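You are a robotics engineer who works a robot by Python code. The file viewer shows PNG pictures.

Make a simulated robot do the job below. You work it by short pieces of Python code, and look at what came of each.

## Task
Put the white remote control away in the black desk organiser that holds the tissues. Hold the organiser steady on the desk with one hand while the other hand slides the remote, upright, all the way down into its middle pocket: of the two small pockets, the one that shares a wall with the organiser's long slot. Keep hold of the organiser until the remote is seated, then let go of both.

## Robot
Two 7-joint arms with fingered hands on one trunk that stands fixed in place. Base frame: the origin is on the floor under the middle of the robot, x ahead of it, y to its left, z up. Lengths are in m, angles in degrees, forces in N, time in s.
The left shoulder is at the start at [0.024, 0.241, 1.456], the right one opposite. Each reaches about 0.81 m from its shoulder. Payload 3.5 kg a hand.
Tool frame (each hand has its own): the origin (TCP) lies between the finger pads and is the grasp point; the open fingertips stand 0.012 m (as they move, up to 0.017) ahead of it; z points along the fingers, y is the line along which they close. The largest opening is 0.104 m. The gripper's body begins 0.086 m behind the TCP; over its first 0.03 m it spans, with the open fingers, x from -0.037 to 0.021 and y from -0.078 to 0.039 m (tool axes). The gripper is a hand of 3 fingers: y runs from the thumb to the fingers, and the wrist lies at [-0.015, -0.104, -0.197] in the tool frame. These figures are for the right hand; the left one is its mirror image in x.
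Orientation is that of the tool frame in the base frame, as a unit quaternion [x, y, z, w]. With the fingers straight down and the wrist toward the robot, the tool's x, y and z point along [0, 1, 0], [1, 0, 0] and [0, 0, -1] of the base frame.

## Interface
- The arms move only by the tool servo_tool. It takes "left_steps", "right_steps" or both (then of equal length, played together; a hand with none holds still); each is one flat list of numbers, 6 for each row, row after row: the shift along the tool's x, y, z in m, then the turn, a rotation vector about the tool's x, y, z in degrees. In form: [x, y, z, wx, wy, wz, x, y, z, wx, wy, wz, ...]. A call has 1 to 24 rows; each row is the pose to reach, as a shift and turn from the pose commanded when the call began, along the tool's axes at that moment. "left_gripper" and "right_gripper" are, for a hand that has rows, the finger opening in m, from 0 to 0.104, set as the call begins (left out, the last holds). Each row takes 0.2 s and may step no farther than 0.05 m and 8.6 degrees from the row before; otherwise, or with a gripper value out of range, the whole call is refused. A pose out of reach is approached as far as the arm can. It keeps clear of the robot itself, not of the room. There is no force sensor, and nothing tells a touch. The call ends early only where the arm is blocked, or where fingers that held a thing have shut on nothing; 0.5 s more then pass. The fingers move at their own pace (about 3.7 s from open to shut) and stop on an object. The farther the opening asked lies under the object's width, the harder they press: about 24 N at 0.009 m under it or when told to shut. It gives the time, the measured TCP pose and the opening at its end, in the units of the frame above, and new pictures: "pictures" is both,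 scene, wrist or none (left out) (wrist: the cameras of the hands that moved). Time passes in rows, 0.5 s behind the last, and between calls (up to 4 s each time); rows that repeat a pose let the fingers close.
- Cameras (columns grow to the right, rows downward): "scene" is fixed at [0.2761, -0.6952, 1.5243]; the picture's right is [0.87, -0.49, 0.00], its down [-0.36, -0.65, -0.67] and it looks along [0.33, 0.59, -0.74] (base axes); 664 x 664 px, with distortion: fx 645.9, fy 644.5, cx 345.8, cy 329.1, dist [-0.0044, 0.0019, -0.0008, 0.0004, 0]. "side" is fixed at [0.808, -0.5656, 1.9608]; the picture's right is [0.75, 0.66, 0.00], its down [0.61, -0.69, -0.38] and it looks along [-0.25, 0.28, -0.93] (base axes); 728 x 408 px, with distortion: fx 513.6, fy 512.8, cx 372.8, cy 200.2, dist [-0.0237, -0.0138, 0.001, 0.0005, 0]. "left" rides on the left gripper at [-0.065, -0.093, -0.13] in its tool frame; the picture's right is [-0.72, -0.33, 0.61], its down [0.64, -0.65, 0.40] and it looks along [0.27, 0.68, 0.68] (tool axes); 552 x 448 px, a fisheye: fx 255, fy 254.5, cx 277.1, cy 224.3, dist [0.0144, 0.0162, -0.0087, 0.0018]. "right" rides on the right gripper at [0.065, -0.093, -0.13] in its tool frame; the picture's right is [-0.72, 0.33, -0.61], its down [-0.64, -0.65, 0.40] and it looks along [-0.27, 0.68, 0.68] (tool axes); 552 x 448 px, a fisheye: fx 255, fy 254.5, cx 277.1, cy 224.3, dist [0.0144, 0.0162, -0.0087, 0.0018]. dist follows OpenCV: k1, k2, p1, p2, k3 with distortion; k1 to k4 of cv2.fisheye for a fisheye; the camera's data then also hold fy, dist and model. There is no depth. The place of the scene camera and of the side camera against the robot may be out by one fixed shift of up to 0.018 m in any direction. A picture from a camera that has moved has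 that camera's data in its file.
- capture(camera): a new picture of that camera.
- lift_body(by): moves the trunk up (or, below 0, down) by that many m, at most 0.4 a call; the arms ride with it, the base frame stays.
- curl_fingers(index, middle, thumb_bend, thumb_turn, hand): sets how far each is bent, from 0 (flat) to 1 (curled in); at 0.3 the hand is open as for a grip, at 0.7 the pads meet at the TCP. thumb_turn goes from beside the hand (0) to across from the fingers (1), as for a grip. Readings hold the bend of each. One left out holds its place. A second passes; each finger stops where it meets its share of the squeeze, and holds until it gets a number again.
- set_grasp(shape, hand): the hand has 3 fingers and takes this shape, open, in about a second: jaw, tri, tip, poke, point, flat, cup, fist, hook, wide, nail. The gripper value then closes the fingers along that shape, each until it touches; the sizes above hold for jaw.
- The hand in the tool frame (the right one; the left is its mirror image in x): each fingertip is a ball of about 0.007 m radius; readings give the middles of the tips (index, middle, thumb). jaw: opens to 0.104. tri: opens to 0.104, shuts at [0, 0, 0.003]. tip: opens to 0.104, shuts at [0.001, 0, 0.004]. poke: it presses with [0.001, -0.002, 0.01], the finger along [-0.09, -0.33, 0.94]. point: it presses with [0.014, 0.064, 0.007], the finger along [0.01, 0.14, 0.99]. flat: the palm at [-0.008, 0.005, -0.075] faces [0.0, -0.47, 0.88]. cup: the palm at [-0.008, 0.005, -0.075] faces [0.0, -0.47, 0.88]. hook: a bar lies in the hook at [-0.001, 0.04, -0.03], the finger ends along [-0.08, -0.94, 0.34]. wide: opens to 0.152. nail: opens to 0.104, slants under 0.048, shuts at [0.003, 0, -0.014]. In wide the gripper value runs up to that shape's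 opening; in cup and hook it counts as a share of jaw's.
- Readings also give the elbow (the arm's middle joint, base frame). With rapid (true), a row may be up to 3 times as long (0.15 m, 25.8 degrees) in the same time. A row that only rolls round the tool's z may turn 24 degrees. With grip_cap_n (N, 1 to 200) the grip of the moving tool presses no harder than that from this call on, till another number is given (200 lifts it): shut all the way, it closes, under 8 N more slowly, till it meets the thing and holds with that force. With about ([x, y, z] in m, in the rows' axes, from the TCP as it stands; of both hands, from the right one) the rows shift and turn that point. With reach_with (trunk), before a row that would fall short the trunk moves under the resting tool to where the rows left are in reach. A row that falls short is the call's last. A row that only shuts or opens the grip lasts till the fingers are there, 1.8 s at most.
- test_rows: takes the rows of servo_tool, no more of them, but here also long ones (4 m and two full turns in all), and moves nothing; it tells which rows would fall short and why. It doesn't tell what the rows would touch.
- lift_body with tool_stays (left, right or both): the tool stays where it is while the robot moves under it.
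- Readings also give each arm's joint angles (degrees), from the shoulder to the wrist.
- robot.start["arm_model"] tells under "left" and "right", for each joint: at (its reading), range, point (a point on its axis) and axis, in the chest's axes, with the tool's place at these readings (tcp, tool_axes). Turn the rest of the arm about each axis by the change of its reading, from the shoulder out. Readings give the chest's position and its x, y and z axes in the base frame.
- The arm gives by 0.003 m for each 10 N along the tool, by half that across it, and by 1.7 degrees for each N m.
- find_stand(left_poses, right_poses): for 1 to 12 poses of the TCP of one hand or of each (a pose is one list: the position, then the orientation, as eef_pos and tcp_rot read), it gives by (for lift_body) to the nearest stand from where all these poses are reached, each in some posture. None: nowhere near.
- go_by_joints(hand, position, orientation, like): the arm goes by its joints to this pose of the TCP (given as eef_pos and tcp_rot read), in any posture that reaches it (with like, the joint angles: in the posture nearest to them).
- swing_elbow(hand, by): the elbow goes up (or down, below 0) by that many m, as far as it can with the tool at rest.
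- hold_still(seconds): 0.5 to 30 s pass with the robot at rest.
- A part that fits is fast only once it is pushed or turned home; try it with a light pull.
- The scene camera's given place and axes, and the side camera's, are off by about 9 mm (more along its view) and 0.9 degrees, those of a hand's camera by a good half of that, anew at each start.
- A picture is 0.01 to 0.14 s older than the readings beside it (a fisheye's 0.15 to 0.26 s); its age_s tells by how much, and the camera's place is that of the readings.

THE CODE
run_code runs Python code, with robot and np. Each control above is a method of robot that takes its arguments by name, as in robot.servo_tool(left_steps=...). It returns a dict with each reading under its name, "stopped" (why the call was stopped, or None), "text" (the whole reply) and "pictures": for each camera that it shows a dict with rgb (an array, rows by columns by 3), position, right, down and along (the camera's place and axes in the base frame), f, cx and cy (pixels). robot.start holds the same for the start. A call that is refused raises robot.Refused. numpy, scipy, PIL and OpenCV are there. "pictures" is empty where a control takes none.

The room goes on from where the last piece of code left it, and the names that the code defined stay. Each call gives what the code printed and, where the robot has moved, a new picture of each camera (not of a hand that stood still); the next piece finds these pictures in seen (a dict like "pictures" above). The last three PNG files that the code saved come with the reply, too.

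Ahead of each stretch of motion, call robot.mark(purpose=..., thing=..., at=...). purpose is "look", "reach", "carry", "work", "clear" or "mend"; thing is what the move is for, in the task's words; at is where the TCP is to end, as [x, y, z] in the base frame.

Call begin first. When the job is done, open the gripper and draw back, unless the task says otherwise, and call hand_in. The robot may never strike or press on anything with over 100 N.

Request:
begin()

```text
The code runs in /workdir/runs/start0.
time_s: 0.0
left_eef_pos: [0.2838, 0.0066, 1.0112]
left_tcp_rot: [0.707, 0.707, 0.001, 0.0]
left_finger_gap: 0.1037
left_shape: jaw
left_bend: [0.3, 0.3, 0.3, 0.97]
left_fingertips: [[-0.006, 0.0579, 0.0034], [0.0105, 0.0589, 0.0033], [0.0002, -0.0594, 0.0018]]
left_joint angles: [13.2, 13.6, -70.8, 113.5, -18.7, -92.5, 69.4]
left_elbow: [0.102, 0.286, 1.1679]
right_eef_pos: [0.3236, -0.4107, 1.0381]
right_tcp_rot: [0.707, 0.707, 0.001, 0.0]
right_finger_gap: 0.1036
right_shape: jaw
right_bend: [0.3, 0.3, 0.3, 0.97]
right_fingertips: [[0.0053, 0.0583, 0.0032], [-0.0111, 0.0594, 0.0038], [-0.0004, -0.0585, 0.0022]]
right_joint angles: [-33.4, 57.6, 7.4, 118.2, 34.2, -44.5, 28.8]
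right_elbow: [-0.0415, -0.4961, 1.31]
trunk travel left (down, up): [-0.55, 0.204]
chest position: [0.0038, 0.0005, 1.4561]
chest axes: [[0.9999, -0.0002, -0.0118], [0.0002, 1.0, 0.0], [0.0118, 0.0, 0.9999]]
at 0 s; pictures: scene, right, left, side
```

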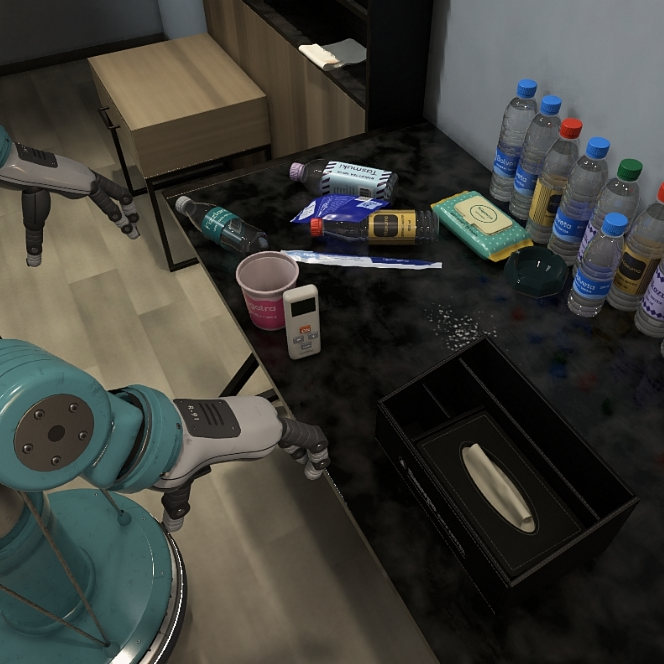

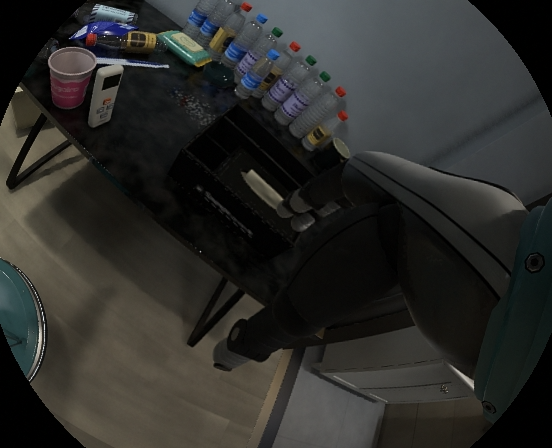

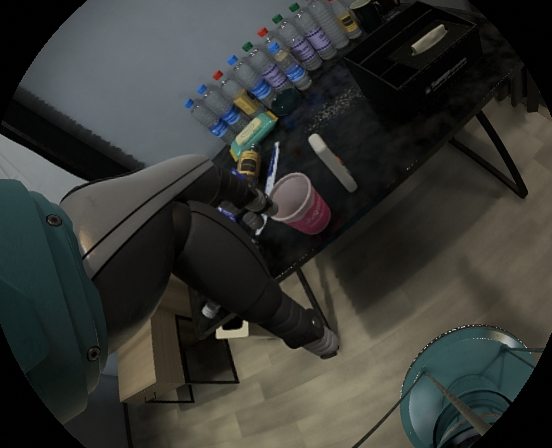

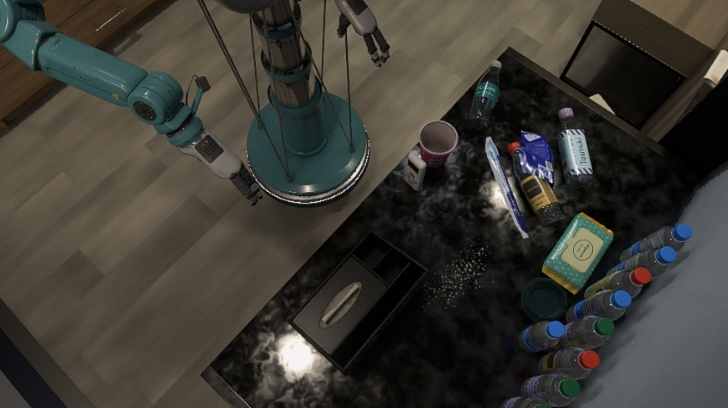

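```python
import cv2, os
from PIL import Image
S=robot.start
print(S.keys())
for k,v in S['pictures'].items():
    print(k,{a:(b if a!='rgb' else b.shape) for a,b in v.items()})
print(S['arm_model'])
def crop(p,box,scale,name,gamma=1.0,grid=None):
    im=p['rgb'] if isinstance(p,dict) else p
    x0,y0,x1,y1=box
    c=im[y0:y1,x0:x1].astype(np.float32)/255
    c=np.clip(c,0,1)**gamma
    c=cv2.resize(c,None,fx=scale,fy=scale,interpolation=cv2.INTER_CUBIC)
    c=np.ascontiguousarray((np.clip(c,0,1)*255).astype(np.uint8))
    if grid:
        for x in range((x0//grid+1)*grid,x1,grid):
            X=int((x-x0+.5)*scale); cv2.line(c,(X,0),(X,8),(255,255,0),1); cv2.putText(c,str(x),(X-12,20),0,0.35,(255,255,0),1)
        for y in range((y0//grid+1)*grid,y1,grid):
            Y=int((y-y0+.5)*scale); cv2.line(c,(0,Y),(8,Y),(255,255,0),1); cv2.putText(c,str(y),(10,Y+4),0,0.35,(255,255,0),1)
    Image.fromarray(c).save(name)
    return c
P=S['pictures']
crop(P['scene'],(360,320,660,630),3.5,'a.png',0.5,20)
crop(P['side'],(275,220,445,385),6,'b.png',0.5,20)
crop(P['scene'],(225,240,345,370),7,'c.png',0.8,20)
```

```text
dict_keys(['stopped', 'text', 'time_s', 'left_eef_pos', 'left_tcp_rot', 'left_finger_gap', 'left_shape', 'left_bend', 'left_fingertips', 'left_joint angles', 'left_elbow', 'right_eef_pos', 'right_tcp_rot', 'right_finger_gap', 'right_shape', 'right_bend', 'right_fingertips', 'right_joint angles', 'right_elbow', 'trunk travel left (down, up)', 'chest position', 'chest axes', 'pictures', 'arm_model'])
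scene {'position': array([ 0.2761, -0.6952,  1.5243]), 'right': array([ 0.8735, -0.4868,  0.    ]), 'down': array([-0.3611, -0.648 , -0.6706]), 'along': array([ 0.3264,  0.5858, -0.7418]), 'f': 645.9, 'cx': 345.8, 'cy': 329.1, 'fy': 644.5, 'dist': array([-0.0044,  0.0019, -0.0008,  0.0004,  0.    ]), 'model': 'radial', 'age_s': 0.126, 'rgb': (664, 664, 3)}
right {'position': array([ 0.2297, -0.3463,  1.1667]), 'right': array([ 0.3251, -0.7191,  0.6141]), 'down': array([-0.653 , -0.6405, -0.4043]), 'along': array([ 0.684 , -0.2695, -0.6778]), 'f': 255.0, 'cx': 277.1, 'cy': 224.3, 'fy': 254.5, 'dist': array([ 0.0144,  0.0162, -0.0087,  0.0018]), 'model': 'fisheye', 'age_s': 0.221, 'rgb': (448, 552, 3)}
left {'position': array([ 0.1906, -0.0583,  1.1416]), 'right': array([-0.3255, -0.7186, -0.6145]), 'down': array([-0.6527,  0.6409, -0.4039]), 'along': array([ 0.6841,  0.2697, -0.6777]), 'f': 255.0, 'cx': 277.1, 'cy': 224.3, 'fy': 254.5, 'dist': array([ 0.0144,  0.0162, -0.0087,  0.0018]), 'model': 'fisheye', 'age_s': 0.202, 'rgb': (448, 552, 3)}
side {'position': array([ 0.808 , -0.5656,  1.9608]), 'right': array([0.7482, 0.6635, 0.    ]), 'down': array([ 0.6147, -0.6931, -0.3765]), 'along': array([-0.2498,  0.2817, -0.9264]), 'f': 513.6, 'cx': 372.8, 'cy': 200.2, 'fy': 512.8, 'dist': array([-0.0237, -0.0138,  0.001 ,  0.0005,  0.    ]), 'model': 'radial', 'age_s': 0.073, 'rgb': (408, 728, 3)}
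{'left': {'at': [13.21, 13.57, -70.78, 113.47, -18.74, -92.47, 69.41], 'range': [[-66.0, 170.0], [-23.0, 147.0], [-147.0, 147.0], [2.0, 144.0], [-164.0, 164.0], [-115.0, 115.0], [-172.0, 172.0]], 'point': [[0.02, 0.1735, 0.0], [0.02, 0.2405, 0.0], [0.0401, 0.2618, -0.0856], [0.0977, 0.2849, -0.2895], [0.1302, 0.1973, -0.2939], [0.1779, 0.0202, -0.2469], [0.2115, 0.0202, -0.2905]], 'axis': [[0.0, -1.0, 0.0], [0.9735, 0.0, 0.2286], [-0.2222, -0.2347, 0.9463], [-0.9016, -0.32, -0.291], [-0.2519, 0.9354, -0.2481], [-0.7408, -0.3514, -0.5725], [-0.6112, -0.0008, 0.7914]], 'slides': [False, False, False, False, False, False, False], 'tcp': [0.2847, 0.0053, -0.4429], 'tool_axes': [[-0.0002, 1.0, 0.0009], [0.9999, 0.0001, 0.0119], [0.0119, 0.0009, -0.9999]]}, 'right': {'at': [-33.4, 57.62, 7.44, 118.16, 34.25, -44.46, 28.76], 'range': [[-66.0, 170.0], [-23.0, 147.0], [-147.0, 147.0], [2.0, 144.0], [-164.0, 164.0], [-115.0, 115.0], [-172.0, 172.0]], 'point': [[0.02, -0.1735, 0.0], [0.02, -0.2405, 0.0], [-0.0067, -0.3169, -0.0404], [-0.0434, -0.4972, -0.1479], [0.0433, -0.4895, -0.1823], [0.2178, -0.4256, -0.2182], [0.2515, -0.4256, -0.2618]], 'axis': [[0.0, -1.0, 0.0], [-0.8348, 0.0, 0.5505], [-0.2948, -0.8445, -0.447], [0.353, -0.531, 0.7704], [0.922, 0.3375, -0.1898], [0.3814, -0.8764, 0.2942], [0.6111, 0.0002, -0.7915]], 'slides': [False, False, False, False, False, False, False], 'tcp': [0.3246, -0.4105, -0.4142], 'tool_axes': [[-0.0006, 1.0, -0.0002], [0.9999, 0.0006, 0.0117], [0.0117, -0.0002, -0.9999]]}}
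at 0 s; pictures: a.png, b.png, c.png
```

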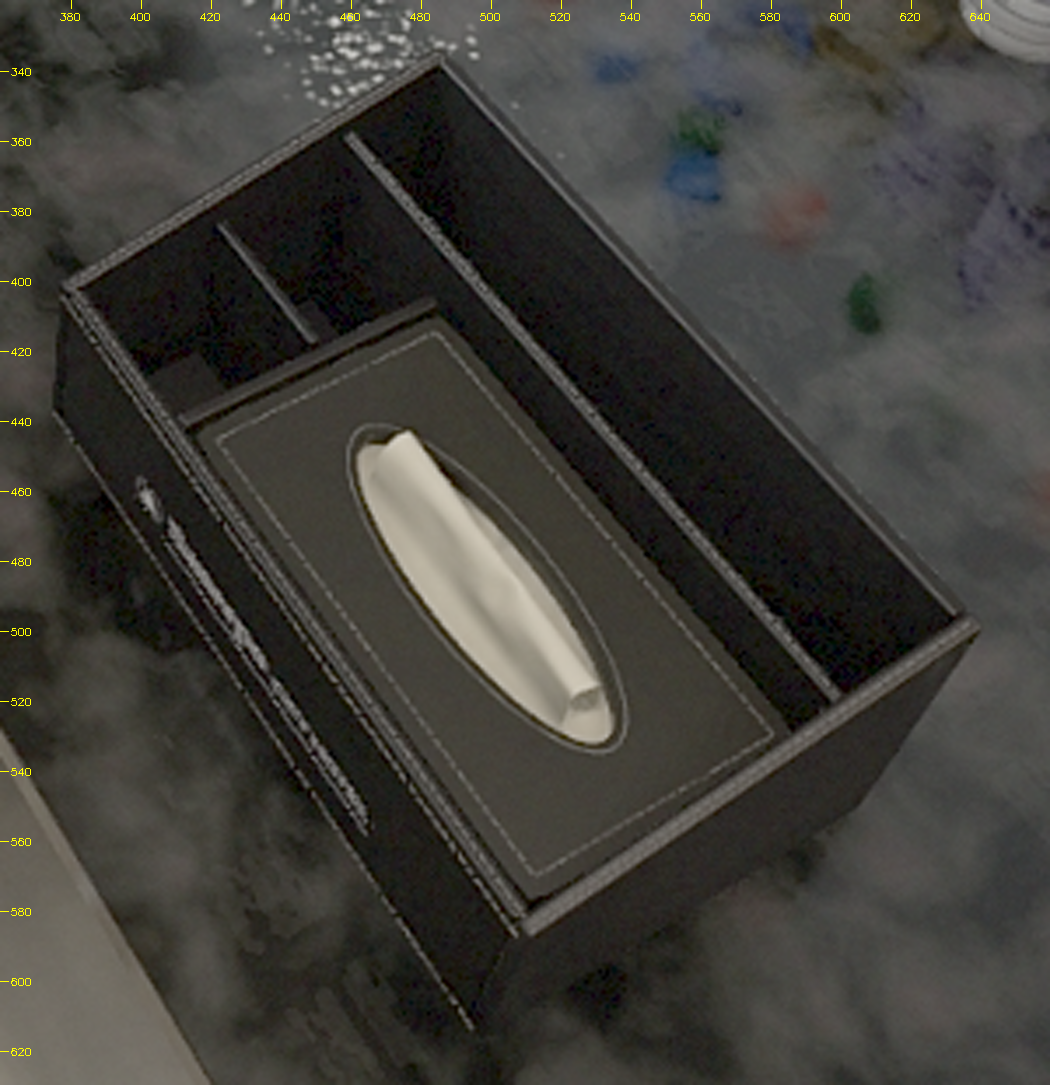

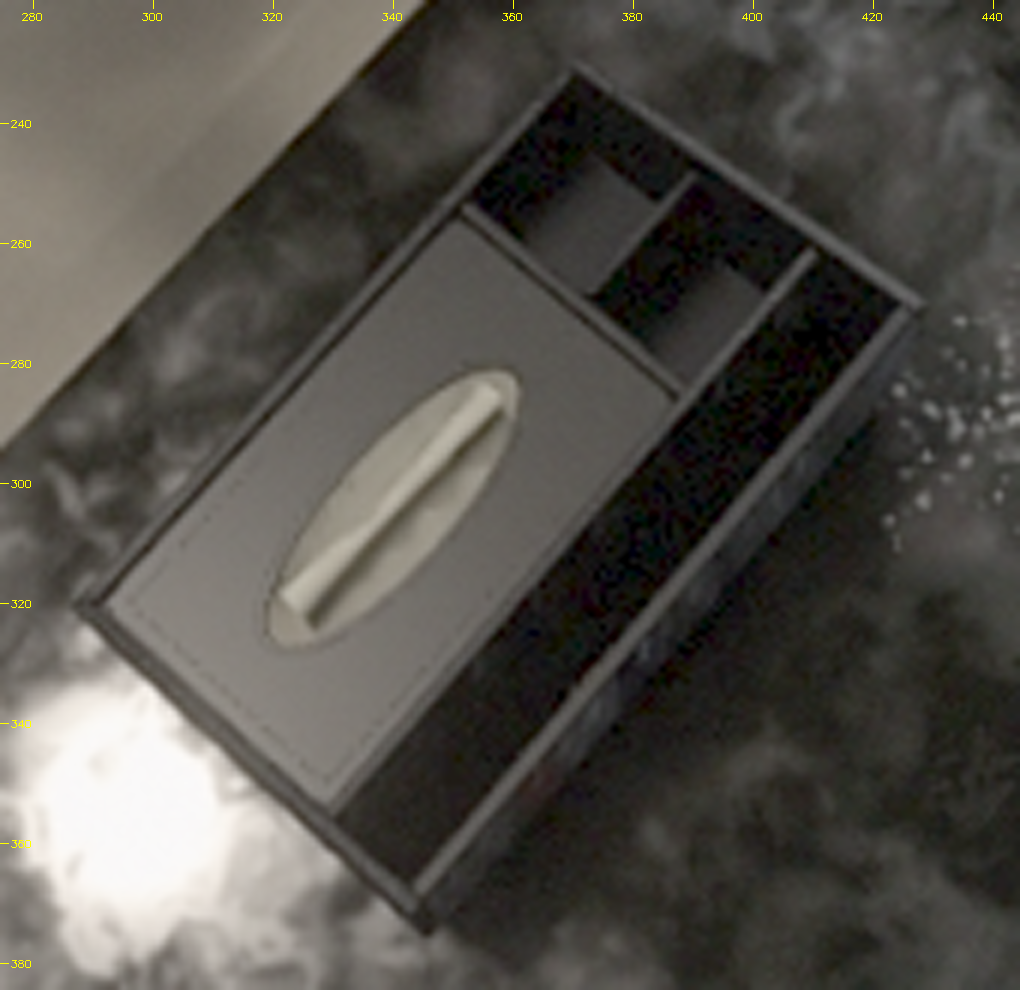

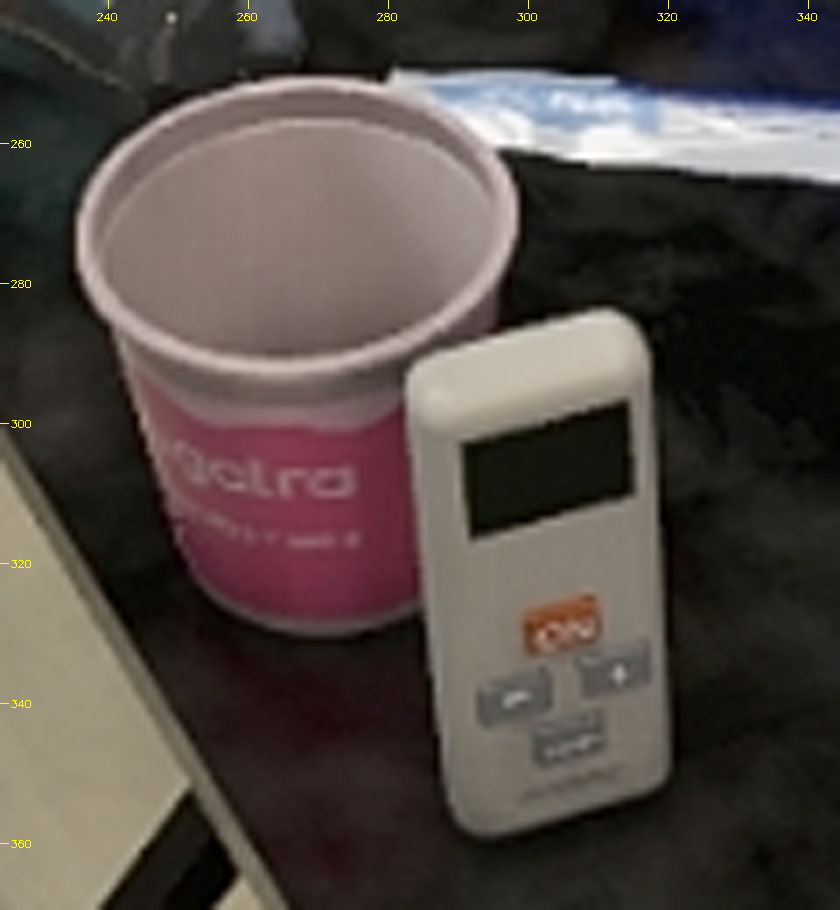

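```python
def avg(cam,n=8):
    ims=[]
    for i in range(n):
        r=robot.capture(camera=cam); p=r['pictures'][cam]; ims.append(p['rgb'].astype(np.float32))
    p=dict(p); p['rgb']=np.mean(ims,0)
    return p,r
A={}
for c in ['scene','side','left','right']:
    A[c],r=avg(c,4)
    print(c,A[c]['position'],np.abs(A[c]['rgb']-P[c]['rgb']).mean(), r.get('time_s'))
crop(A['right'],(150,90,350,280),5,'a.png',0.45,20)
crop(A['left'],(330,0,500,130),6,'b.png',0.45,20)
crop(A['side'],(390,110,470,200),10,'c.png',0.8,10)
```

```text
scene [ 0.2761 -0.6952  1.5243] 0.6783869 None
side [ 0.808  -0.5656  1.9608] 0.67859334 None
left [ 0.1906 -0.0583  1.1416] 2.5949028 None
right [ 0.2297 -0.3463  1.1667] 3.5973911 None
at 0 s; pictures: a.png, b.png, c.png
```

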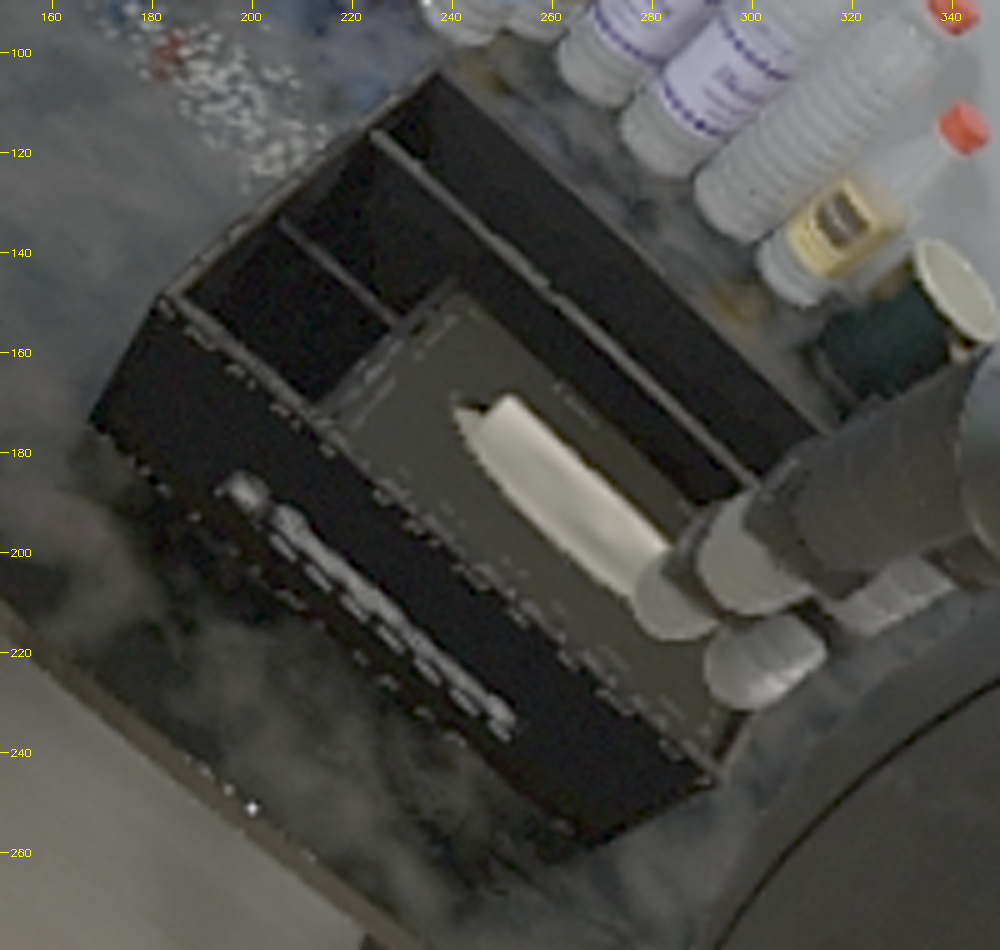

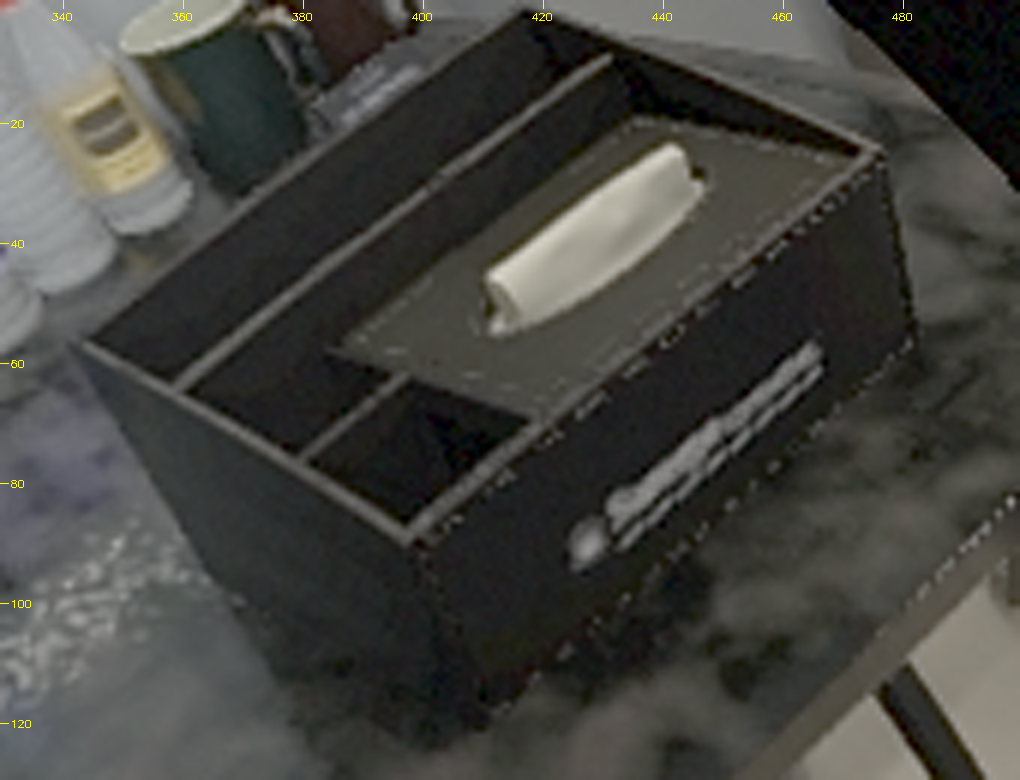

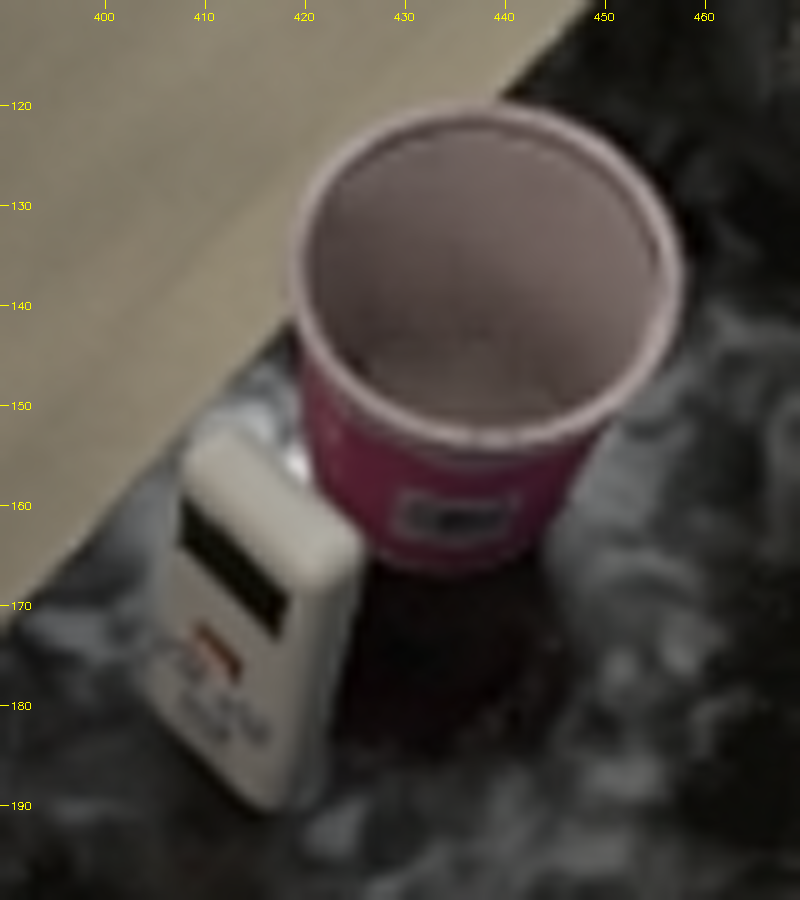

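```python
from scipy.spatial.transform import Rotation as Rot
from scipy.optimize import least_squares
def camR(p): 
    M=np.array([p['right'],p['down'],p['along']]).T
    u,s,vt=np.linalg.svd(M); return u@vt
def proj(p,X,d=None):
    X=np.atleast_2d(np.array(X,float))
    R=camR(p); t=np.array(p['position'],float)
    if d is not None:
        t=t+R@d[:3]; R=R@Rot.from_rotvec(d[3:6]).as_matrix()
    Y=(X-t)@R
    k=p['dist']
    if p['model']=='fisheye':
        r=np.hypot(Y[:,0],Y[:,1]); th=np.arctan2(r,Y[:,2])
        td=th*(1+k[0]*th**2+k[1]*th**4+k[2]*th**6+k[3]*th**8)
        x=Y[:,0]/r*td; y=Y[:,1]/r*td
    else:
        a=Y[:,0]/Y[:,2]; b=Y[:,1]/Y[:,2]; r2=a*a+b*b
        s=1+k[0]*r2+k[1]*r2**2+k[4]*r2**3
        x=a*s+2*k[2]*a*b+k[3]*(r2+2*a*a); y=b*s+k[2]*(r2+2*b*b)+2*k[3]*a*b
    return np.c_[p['f']*x+p['cx'],p['fy']*y+p['cy']]
def pose(r,h): return np.array(r[h+'_eef_pos']),Rot.from_quat(r[h+'_tcp_rot']).as_matrix()
def tips(r,h):
    t,R=pose(r,h); return np.array(r[h+'_fingertips'])@R.T+t
for h in ['left','right']:
    for c in ['scene','side',h]:
        print(h,c,proj(A[c],tips(S,h)).round(1).tolist())
c1=crop(A['right'],(40,35,135,135),7,'a.png',0.7,10)
c2=crop(A['left'],(270,120,370,220),7,'a.png',0.7,10)
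Image.fromarray(np.hstack([c1,c2])).save('a.png')
def marks(c,box,scale,pts,col=(255,0,0),rad=3):
    for u,v in pts:
        cv2.circle(c,(int(round((u-box[0]+.5)*scale)),int(round((v-box[1]+.5)*scale))),rad,col,1)
    return c
def cm(cam,box,s,pts,g=0.7):
    return marks(crop(cam,box,s,'/tmp/t.jpg',g,10),box,s,pts)
c1=cm(A['scene'],(10,170,150,280),5,proj(A['scene'],tips(S,'left')))
c2=cm(A['scene'],(150,430,340,540),5,proj(A['scene'],tips(S,'right')))
Image.fromarray(np.hstack([c1,c2])).save('b.png')
c1=cm(A['side'],(325,0,405,80),8,proj(A['side'],tips(S,'left')))
c2=cm(A['side'],(195,135,275,215),8,proj(A['side'],tips(S,'right')))
Image.fromarray(np.hstack([c1,c2])).save('c.png')
```

```text
left scene [[122.2, 227.3], [119.3, 219.8], [24.4, 253.6]]
left side [[384.7, 58.8], [389.8, 54.6], [348.3, 29.5]]
left left [[265.8, 216.0], [251.6, 227.8], [318.9, 354.0]]
right scene [[290.5, 445.1], [299.9, 459.2], [164.2, 509.7]]
right side [[264.8, 187.9], [259.2, 194.1], [222.7, 154.6]]
right right [[290.6, 214.2], [304.1, 226.4], [237.4, 351.3]]
at 0 s; pictures: a.png, b.png, c.png
```

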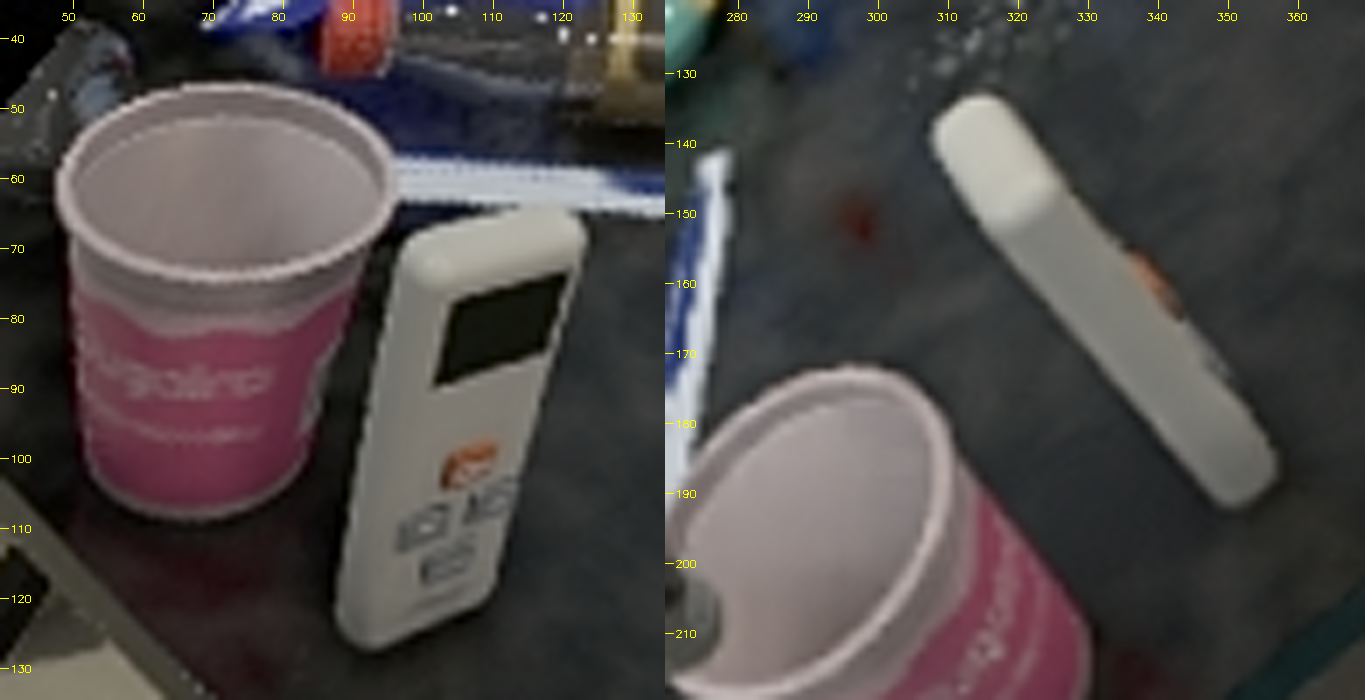

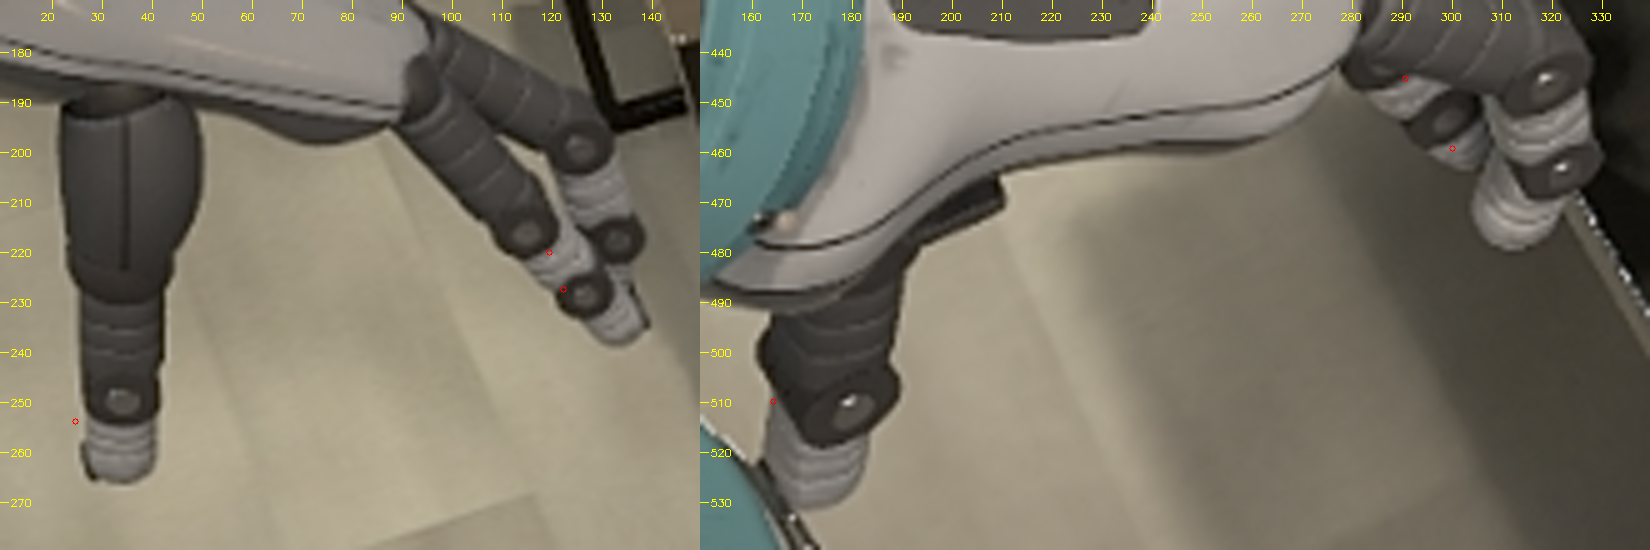

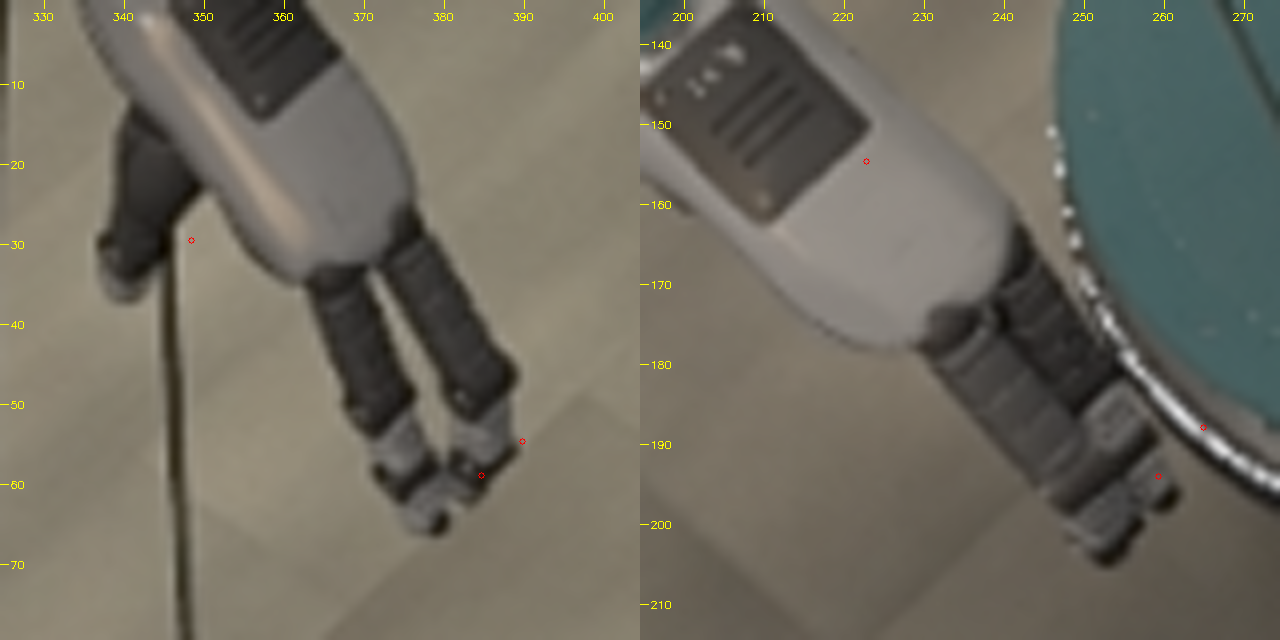

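```python
c1=cm(A['left'],(225,180,295,250),7,proj(A['left'],tips(S,'left')),0.6)
c2=cm(A['left'],(285,310,355,380),7,proj(A['left'],tips(S,'left')),0.6)
c3=cm(A['right'],(265,175,335,245),7,proj(A['right'],tips(S,'right')),0.6)
c4=cm(A['right'],(200,315,270,385),7,proj(A['right'],tips(S,'right')),0.6)
Image.fromarray(np.vstack([np.hstack([c1,c2]),np.hstack([c3,c4])])).save('a.png')
c1=crop(A['left'],(170,0,360,170),5,'/tmp/t.jpg',0.7,10)
c2=crop(A['right'],(160,0,360,170),5,'/tmp/t.jpg',0.7,10)
Image.fromarray(np.hstack([c1,c2])).save('b.png')
c1=crop(A['scene'],(420,65,664,275),4,'/tmp/t.jpg',0.7,20)
c2=crop(A['side'],(510,198,728,408),4,'/tmp/t.jpg',0.7,20)
Image.fromarray(np.hstack([c1,c2])).save('c.png')
```

```text
at 0 s; pictures: a.png, b.png, c.png
```

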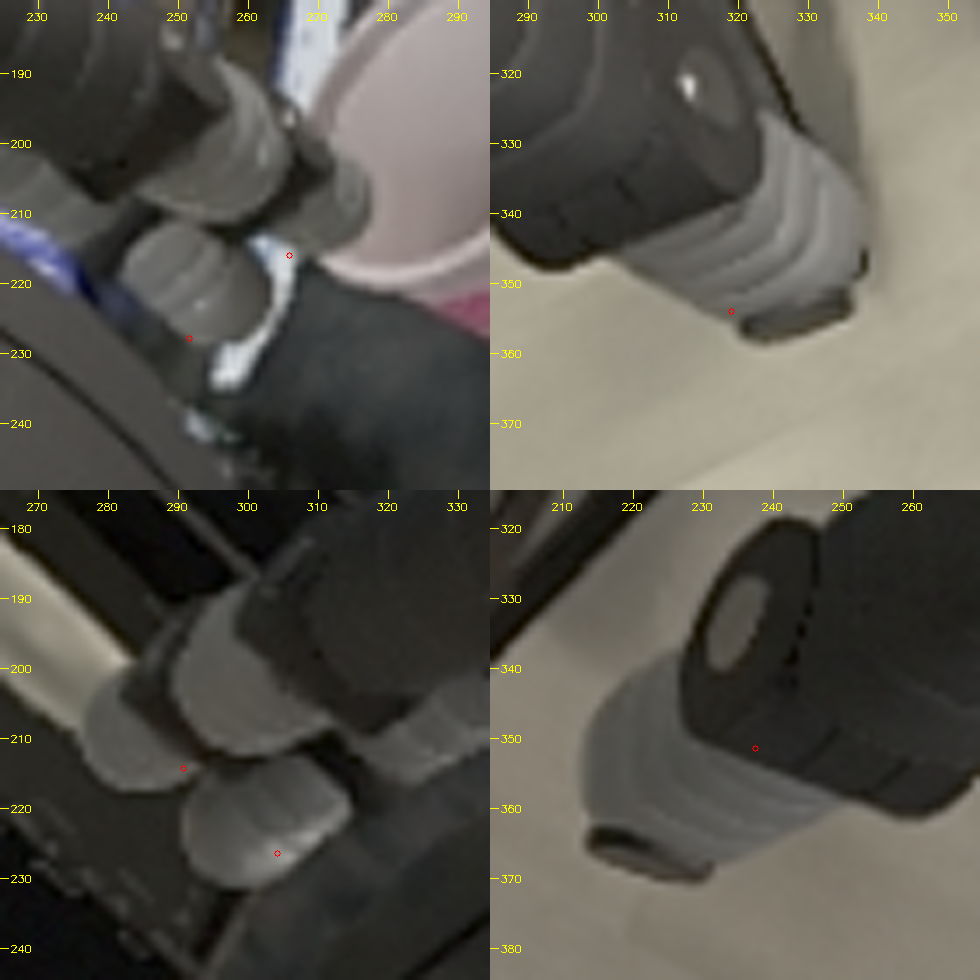

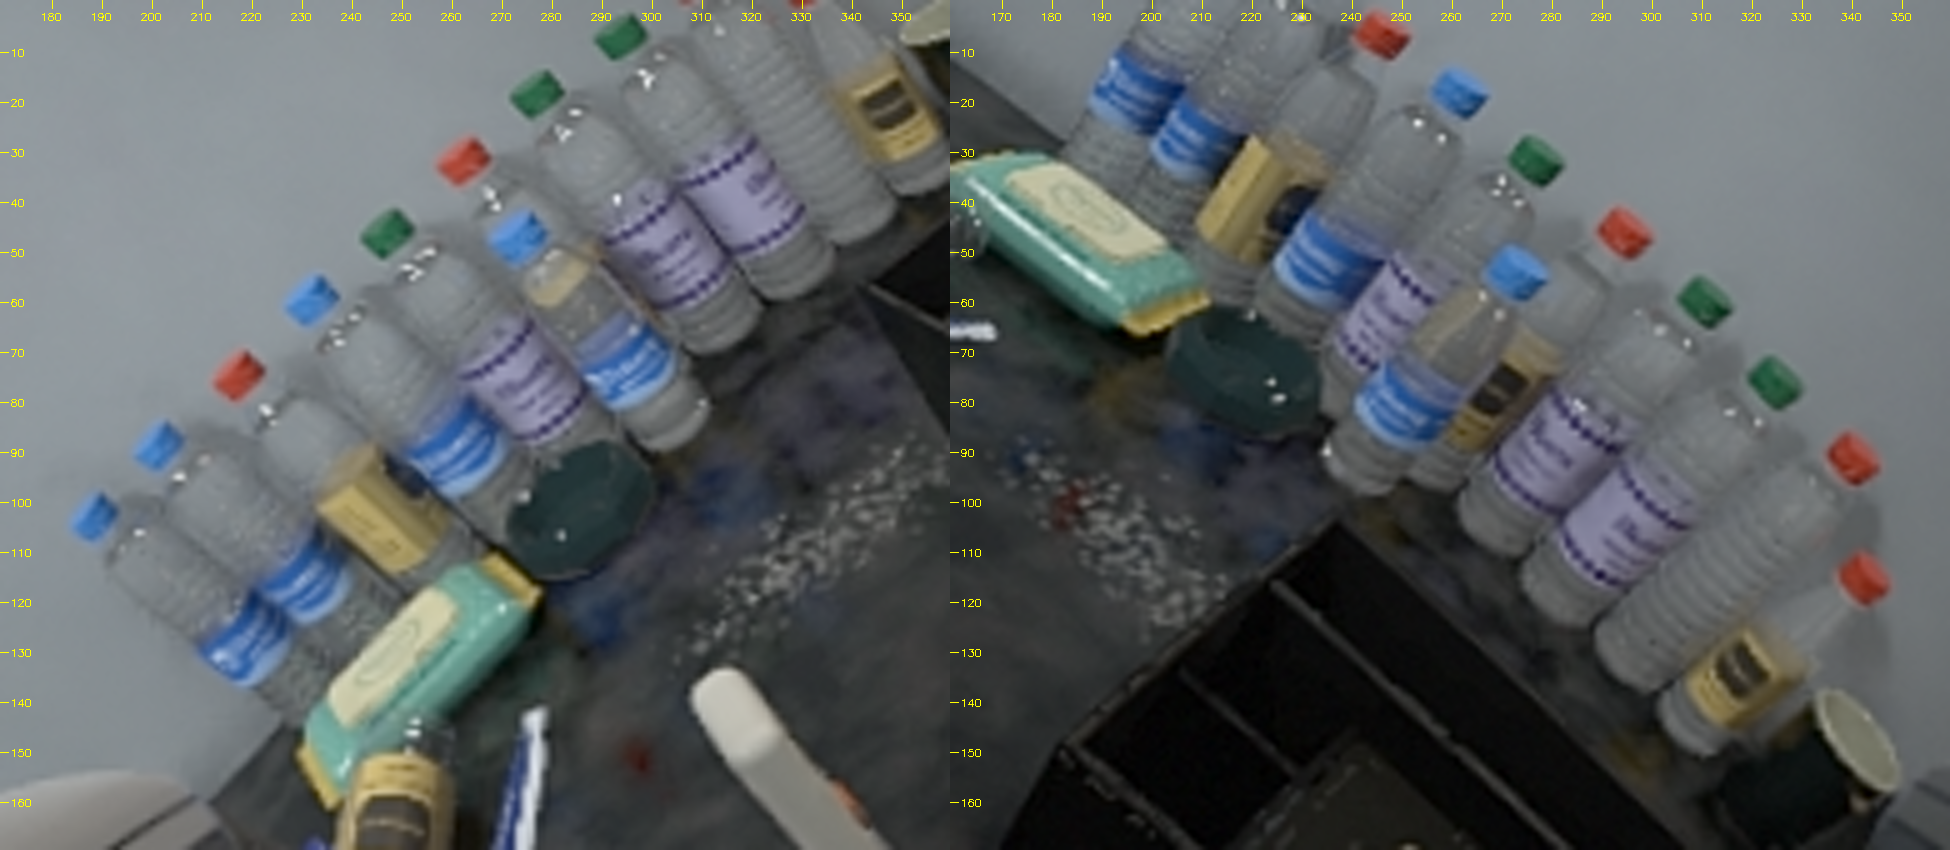

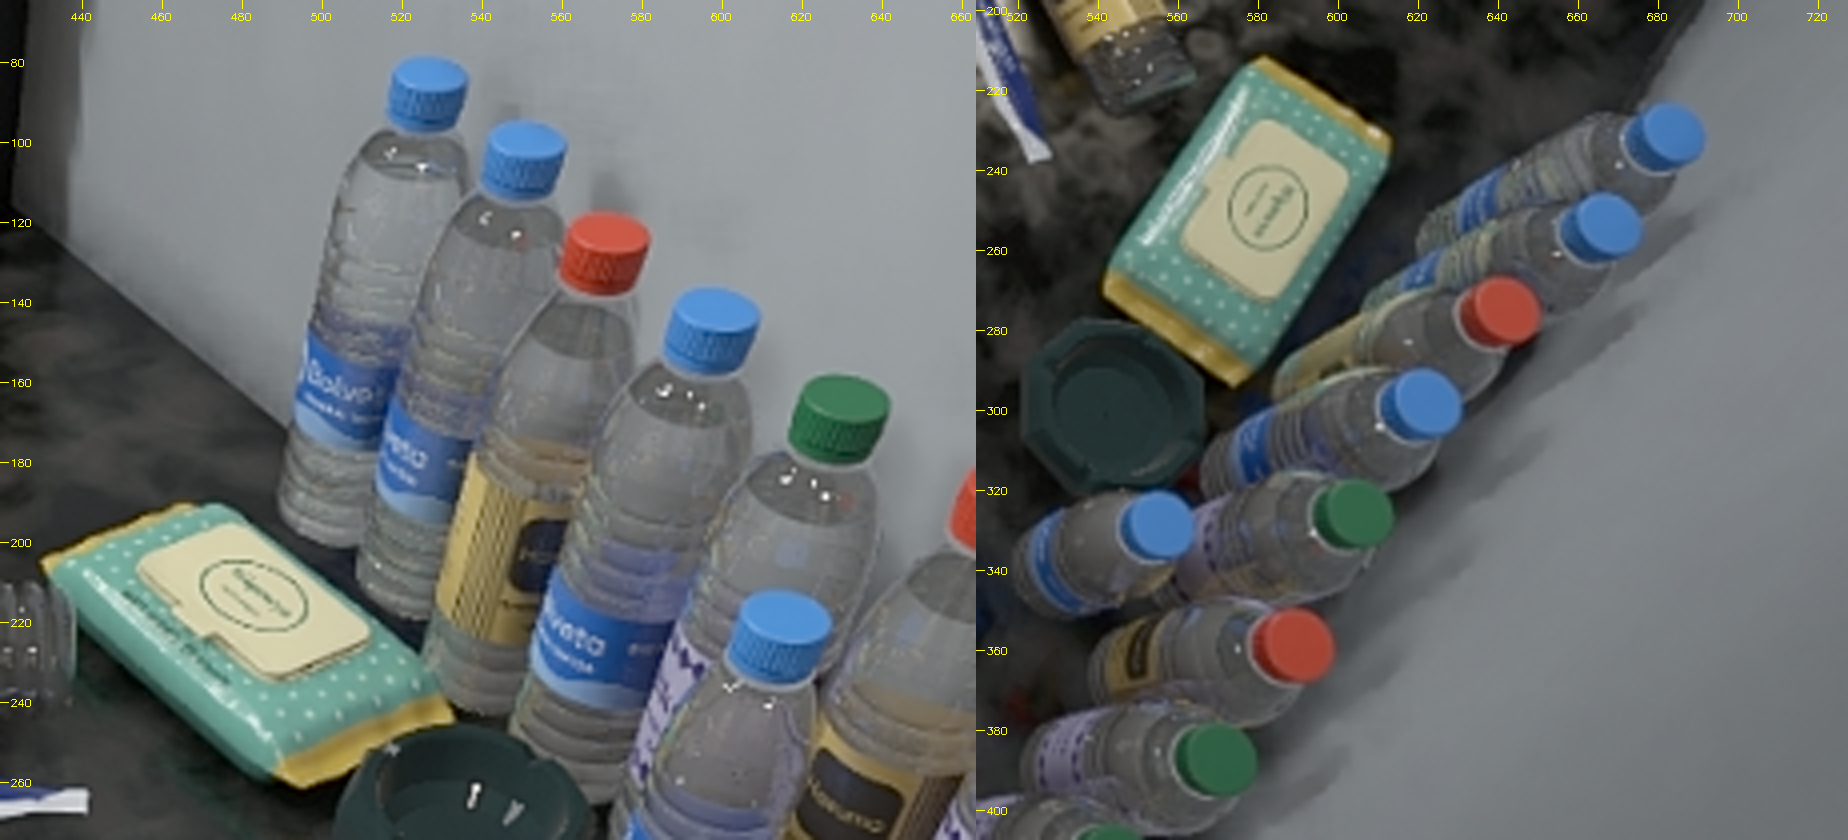

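```python
def px(pt,o,s): return np.array([pt[0]/s+o[0]-.5,pt[1]/s+o[1]-.5])
obs=[] # name, cam, uv, sigma
def add(cam,o,s,d,sig=0.7,off=(0,0)):
    for n,p in d.items(): obs.append((n,cam,px((p[0]-off[0],p[1]-off[1]),o,s),sig))
add('scene',(360,320),3.5,dict(FLt=(68,291),BLt=(442,60),BRt=(968,623),FRt=(527,926),LDl=(349,135),SDl=(221,226),SDr=(315,342),CWb=(435,302)))
add('scene',(360,320),3.5,dict(BRb=(858,805),FLb=(52,415),FRb=(478,1042)),1.5)
add('side',(275,220),6,dict(FLt=(576,67),BLt=(915,303),BRt=(410,900),FRt=(84,600),LDl=(813,252),SDl=(693,176),SDr=(590,296),CWb=(680,394)))
add('side',(275,220),6,dict(BRb=(430,937)),1.0)
add('right',(150,90),5,dict(FLt=(166,295),BLt=(440,68),FRt=(716,778),LDl=(375,133),SDl=(282,222),SDr=(397,325),CWb=(450,283)))
add('right',(150,90),5,dict(FLb=(88,420),FRb=(585,850)),1.2)
add('left',(330,0),6,dict(BLt=(80,345),FLt=(408,536),FRt=(876,151),BRt=(525,7),LDr=(612,58),SDr=(408,378)))
add('left',(330,0),6,dict(FRb=(918,347)),1.2)
# caps
add('left',(170,0),5,dict(c1=(95,518),c2=(160,446),c3=(239,375),c4=(312,301),c5=(387,234),c6=(464,161),c7=(537,95),c8=(621,37),cs=(519,237)),0.5)
add('right',(160,0),5,dict(c3=(1382,35),c4=(1460,94),c5=(1536,161),c6=(1624,233),c7=(1705,303),c8=(1775,383),cs=(1517,273)),0.5,(950,0))
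add('scene',(420,65),4,dict(c1=(428,95),c2=(525,160),c3=(605,254),c4=(712,332),c5=(840,420),cs=(780,638),wipe=(253,595)),0.5)
add('side',(510,198),4,dict(c1=(1666,138),c2=(1602,229),c3=(1501,312),c4=(1421,404),c5=(1354,514),c6=(1293,646),c7=(1216,760),cs=(1157,526),wipe=(1268,207)),0.5,(976,0))
add('left',(170,0),5,dict(wipe=(388,657)),0.8); add('right',(160,0),5,dict(wipe=(1089,207)),0.8,(950,0))
# remote screen corners, ON button, cup rim centre
add('scene',(225,240),7,dict(sTL=(461,443),sTR=(629,401),sBR=(636,494),sBL=(470,540),ON=(562,627),cup=(298,222)),0.5)
add('side',(390,110),10,dict(sTL=(184,494),sTR=(288,600),sBR=(279,642),sBL=(178,542),ON=(217,654),cup=(487,272)),0.6)
add('right',(40,35),7,dict(sTL=(449,303),sTR=(567,272),sBR=(547,350),sBL=(433,387),ON=(472,468),cup=(228,181)),0.6)
add('left',(270,120),7,dict(ON=(1160,285)),1.0,(665,0))
# fingertips
tipobs=[]
def addt(cam,o,s,d,sig,off=(0,0),r=None):
    for (h,i),p in d.items(): tipobs.append((tips(r or S,h)[i],cam,px((p[0]-off[0],p[1]-off[1]),o,s),sig))
addt('scene',(10,170),5,{('left',0):(617,320),('left',2):(121,452)},1.2)
addt('scene',(150,430),5,{('right',0):(1462,135),('right',1):(1513,212),('right',2):(812,465)},1.5,(700,0))
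addt('side',(325,0),8,{('left',0):(428,508),('left',2):(124,278)},1.2)
addt('side',(195,135),8,{('right',0):(1148,485),('right',1):(1100,535)},1.5,(640,0))
addt('left',(225,180),7,{('left',0):(320,203),('left',1):(220,292)},1.5)
addt('left',(285,310),7,{('left',2):(780,255)},2.5,(490,0))
addt('right',(265,175),7,{('right',0):(137,737),('right',1):(240,830)},1.5,(0,490))
addt('right',(200,315),7,{('right',2):(675,785)},2.5,(490,490))
cams=['scene','side','left','right']
names=sorted(set(o[0] for o in obs))
def ray(p,uv,d=None):
    R=camR(p); t=np.array(p['position'],float)
    if d is not None: t=t+R@d[:3]; R=R@Rot.from_rotvec(d[3:6]).as_matrix()
    K=np.array([[p['f'],0,p['cx']],[0,p['fy'],p['cy']],[0,0,1]])
    u=np.array(uv,float).reshape(1,1,2)
    n=(cv2.fisheye.undistortPoints(u,K,np.array(p['dist'])) if p['model']=='fisheye' else cv2.undistortPoints(u,K,np.array(p['dist']))).ravel()
    v=R@np.r_[n,1]; return t,v/np.linalg.norm(v)
def tri(rays):
    M=np.zeros((3,3));b=np.zeros(3)
    for t,v in rays:
        Q=np.eye(3)-np.outer(v,v); M+=Q;b+=Q@t
    return np.linalg.solve(M,b)
X0={n:tri([ray(A[c],uv) for m,c,uv,s in obs if m==n]) for n in names}
def res(x,show=False):
    D={c:x[6*i:6*i+6] for i,c in enumerate(cams)}; sh=x[24:27]; X=dict(zip(names,x[27:].reshape(-1,3)))
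    r=[]
    for n,c,uv,s in obs:
        e=proj(A[c],X[n],D[c])[0]-uv; r+=list(e/s)
        if show and np.abs(e).max()>0.9: print(n,c,e.round(1))
    for Xp,c,uv,s in tipobs:
        e=proj(A[c],Xp,D[c])[0]-uv; r+=list(e/s)
        if show: print('tip',c,e.round(1))
    for c in cams:
        if c in('scene','side'):
            r+=list((D[c][:3]-camR(A[c]).T@sh)/np.array([.005,.005,.009]))+list(D[c][3:]/np.radians(.6))
        else: r+=list(D[c][:3]/np.array([.003,.003,.005]))+list(D[c][3:]/np.radians(.35))
    r+=list(sh/.008)
    return np.array(r)
x0=np.r_[np.zeros(27),np.concatenate([X0[n] for n in names])]
sol=least_squares(res,x0,loss='soft_l1',x_scale=0.01); res(sol.x,True)
D={c:sol.x[6*i:6*i+6] for i,c in enumerate(cams)}; X=dict(zip(names,sol.x[27:].reshape(-1,3)))
sd=np.sqrt(np.diag(np.linalg.inv(sol.jac.T@sol.jac)))[27:].reshape(-1,3)
for c in cams: print(c,(D[c][:3]*1000).round(1),np.degrees(D[c][3:]).round(2))
for n,s in zip(names,sd): print(n,X[n].round(4),(s*1000).round(1))
```

```text
FLb scene [ 0.1 -1. ]
CWb side [ 1.  -0.1]
CWb right [ 0.9 -0.2]
FLb right [0. 1.]
tip scene [-1.   0.1]
tip scene [-0.5 -0.4]
tip scene [0.3 0.5]
tip scene [-0.3 -0.3]
tip scene [1. 0.]
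tip side [-0.5  0.4]
tip side [ 0.6 -0. ]
tip side [-0.7 -0.3]
tip side [-0.3 -0.2]
tip left [0.1 0.6]
tip left [ 0.1 -0.2]
tip left [-1.7 -1.1]
tip right [0.2 0.9]
tip right [-0.3  0.2]
tip right [ 0.1 -2.5]
code5:70: RuntimeWarning: invalid value encountered in sqrt
  sd=np.sqrt(np.diag(np.linalg.inv(sol.jac.T@sol.jac)))[27:].reshape(-1,3)
scene [-7.3 -1.4 12.1] [ 0.7  -0.48 -0.44]
side [ 5.3 -3.9 10.1] [0.43 0.39 0.61]
left [-2.6  4.4 -1. ] [-0.36 -0.27 -0.22]
right [5.1 0.9 7.6] [-0.45  0.08  0.22]
BLt [ 0.7118 -0.2654  0.8797] [2.2 1.6 2.5]
BRb [ 0.7145 -0.5364  0.7505] [3.1 2.6 5.3]
BRt [ 0.7117 -0.5339  0.8797] [2.4 1.9 2.7]
CWb [ 0.6649 -0.3345  0.8368] [2.7 2.2 3.8]
FLb [ 0.5471 -0.2626  0.7548] [4.1 3.4 6.9]
FLt [ 0.5502 -0.2644  0.8368] [1.8 1.5 2.4]
FRb [ 0.5501 -0.5365  0.7464] [2.9 2.3 3.8]
FRt [ 0.5508 -0.5337  0.836 ] [1.9 1.7 2.2]
LDl [ 0.6693 -0.269   0.8629] [2.2 1.6 2.6]
LDr [ 0.5599 -0.422   0.9241] [nan nan nan]
ON [ 0.5283 -0.0875  0.82  ] [1.7 1.6 2.4]
SDl [ 0.6135 -0.2701  0.8423] [2.1 1.6 2.6]
SDr [ 0.6149 -0.3298  0.8401] [2.  1.5 2.4]
c1 [1.0632 0.1107 0.9755] [3.9 2.9 4.1]
c2 [1.0614 0.0455 0.9759] [3.8 2.7 4. ]
c3 [ 1.0447 -0.0238  0.9722] [3.7 2.5 3.8]
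c4 [ 1.0375 -0.091   0.9747] [3.6 2.2 3.6]
c5 [ 1.041  -0.1558  0.9716] [3.6 2.1 3.6]
c6 [ 1.0509 -0.226   0.9715] [3.6 2.1 3.7]
c7 [ 1.0505 -0.2921  0.9738] [3.6 2.1 3.7]
c8 [ 1.0378 -0.3576  0.9713] [7.9 2.5 4. ]
cs [ 0.9803 -0.2061  0.9267] [3.3 2.  3.4]
cup [0.52   0.0249 0.8486] [1.8 2.5 2.9]
sBL [ 0.5106 -0.0846  0.853 ] [1.6 2.  2.6]
sBR [ 0.5458 -0.0892  0.8532] [1.7 1.9 2.6]
sTL [ 0.5106 -0.0839  0.8795] [1.6 1.9 2.5]
sTR [ 0.5458 -0.0883  0.8786] [1.7 2.  2.5]
wipe [0.9503 0.0392 0.7941] [3.7 2.8 4.3]
at 0 s; pictures: none, as the robot has not moved
```

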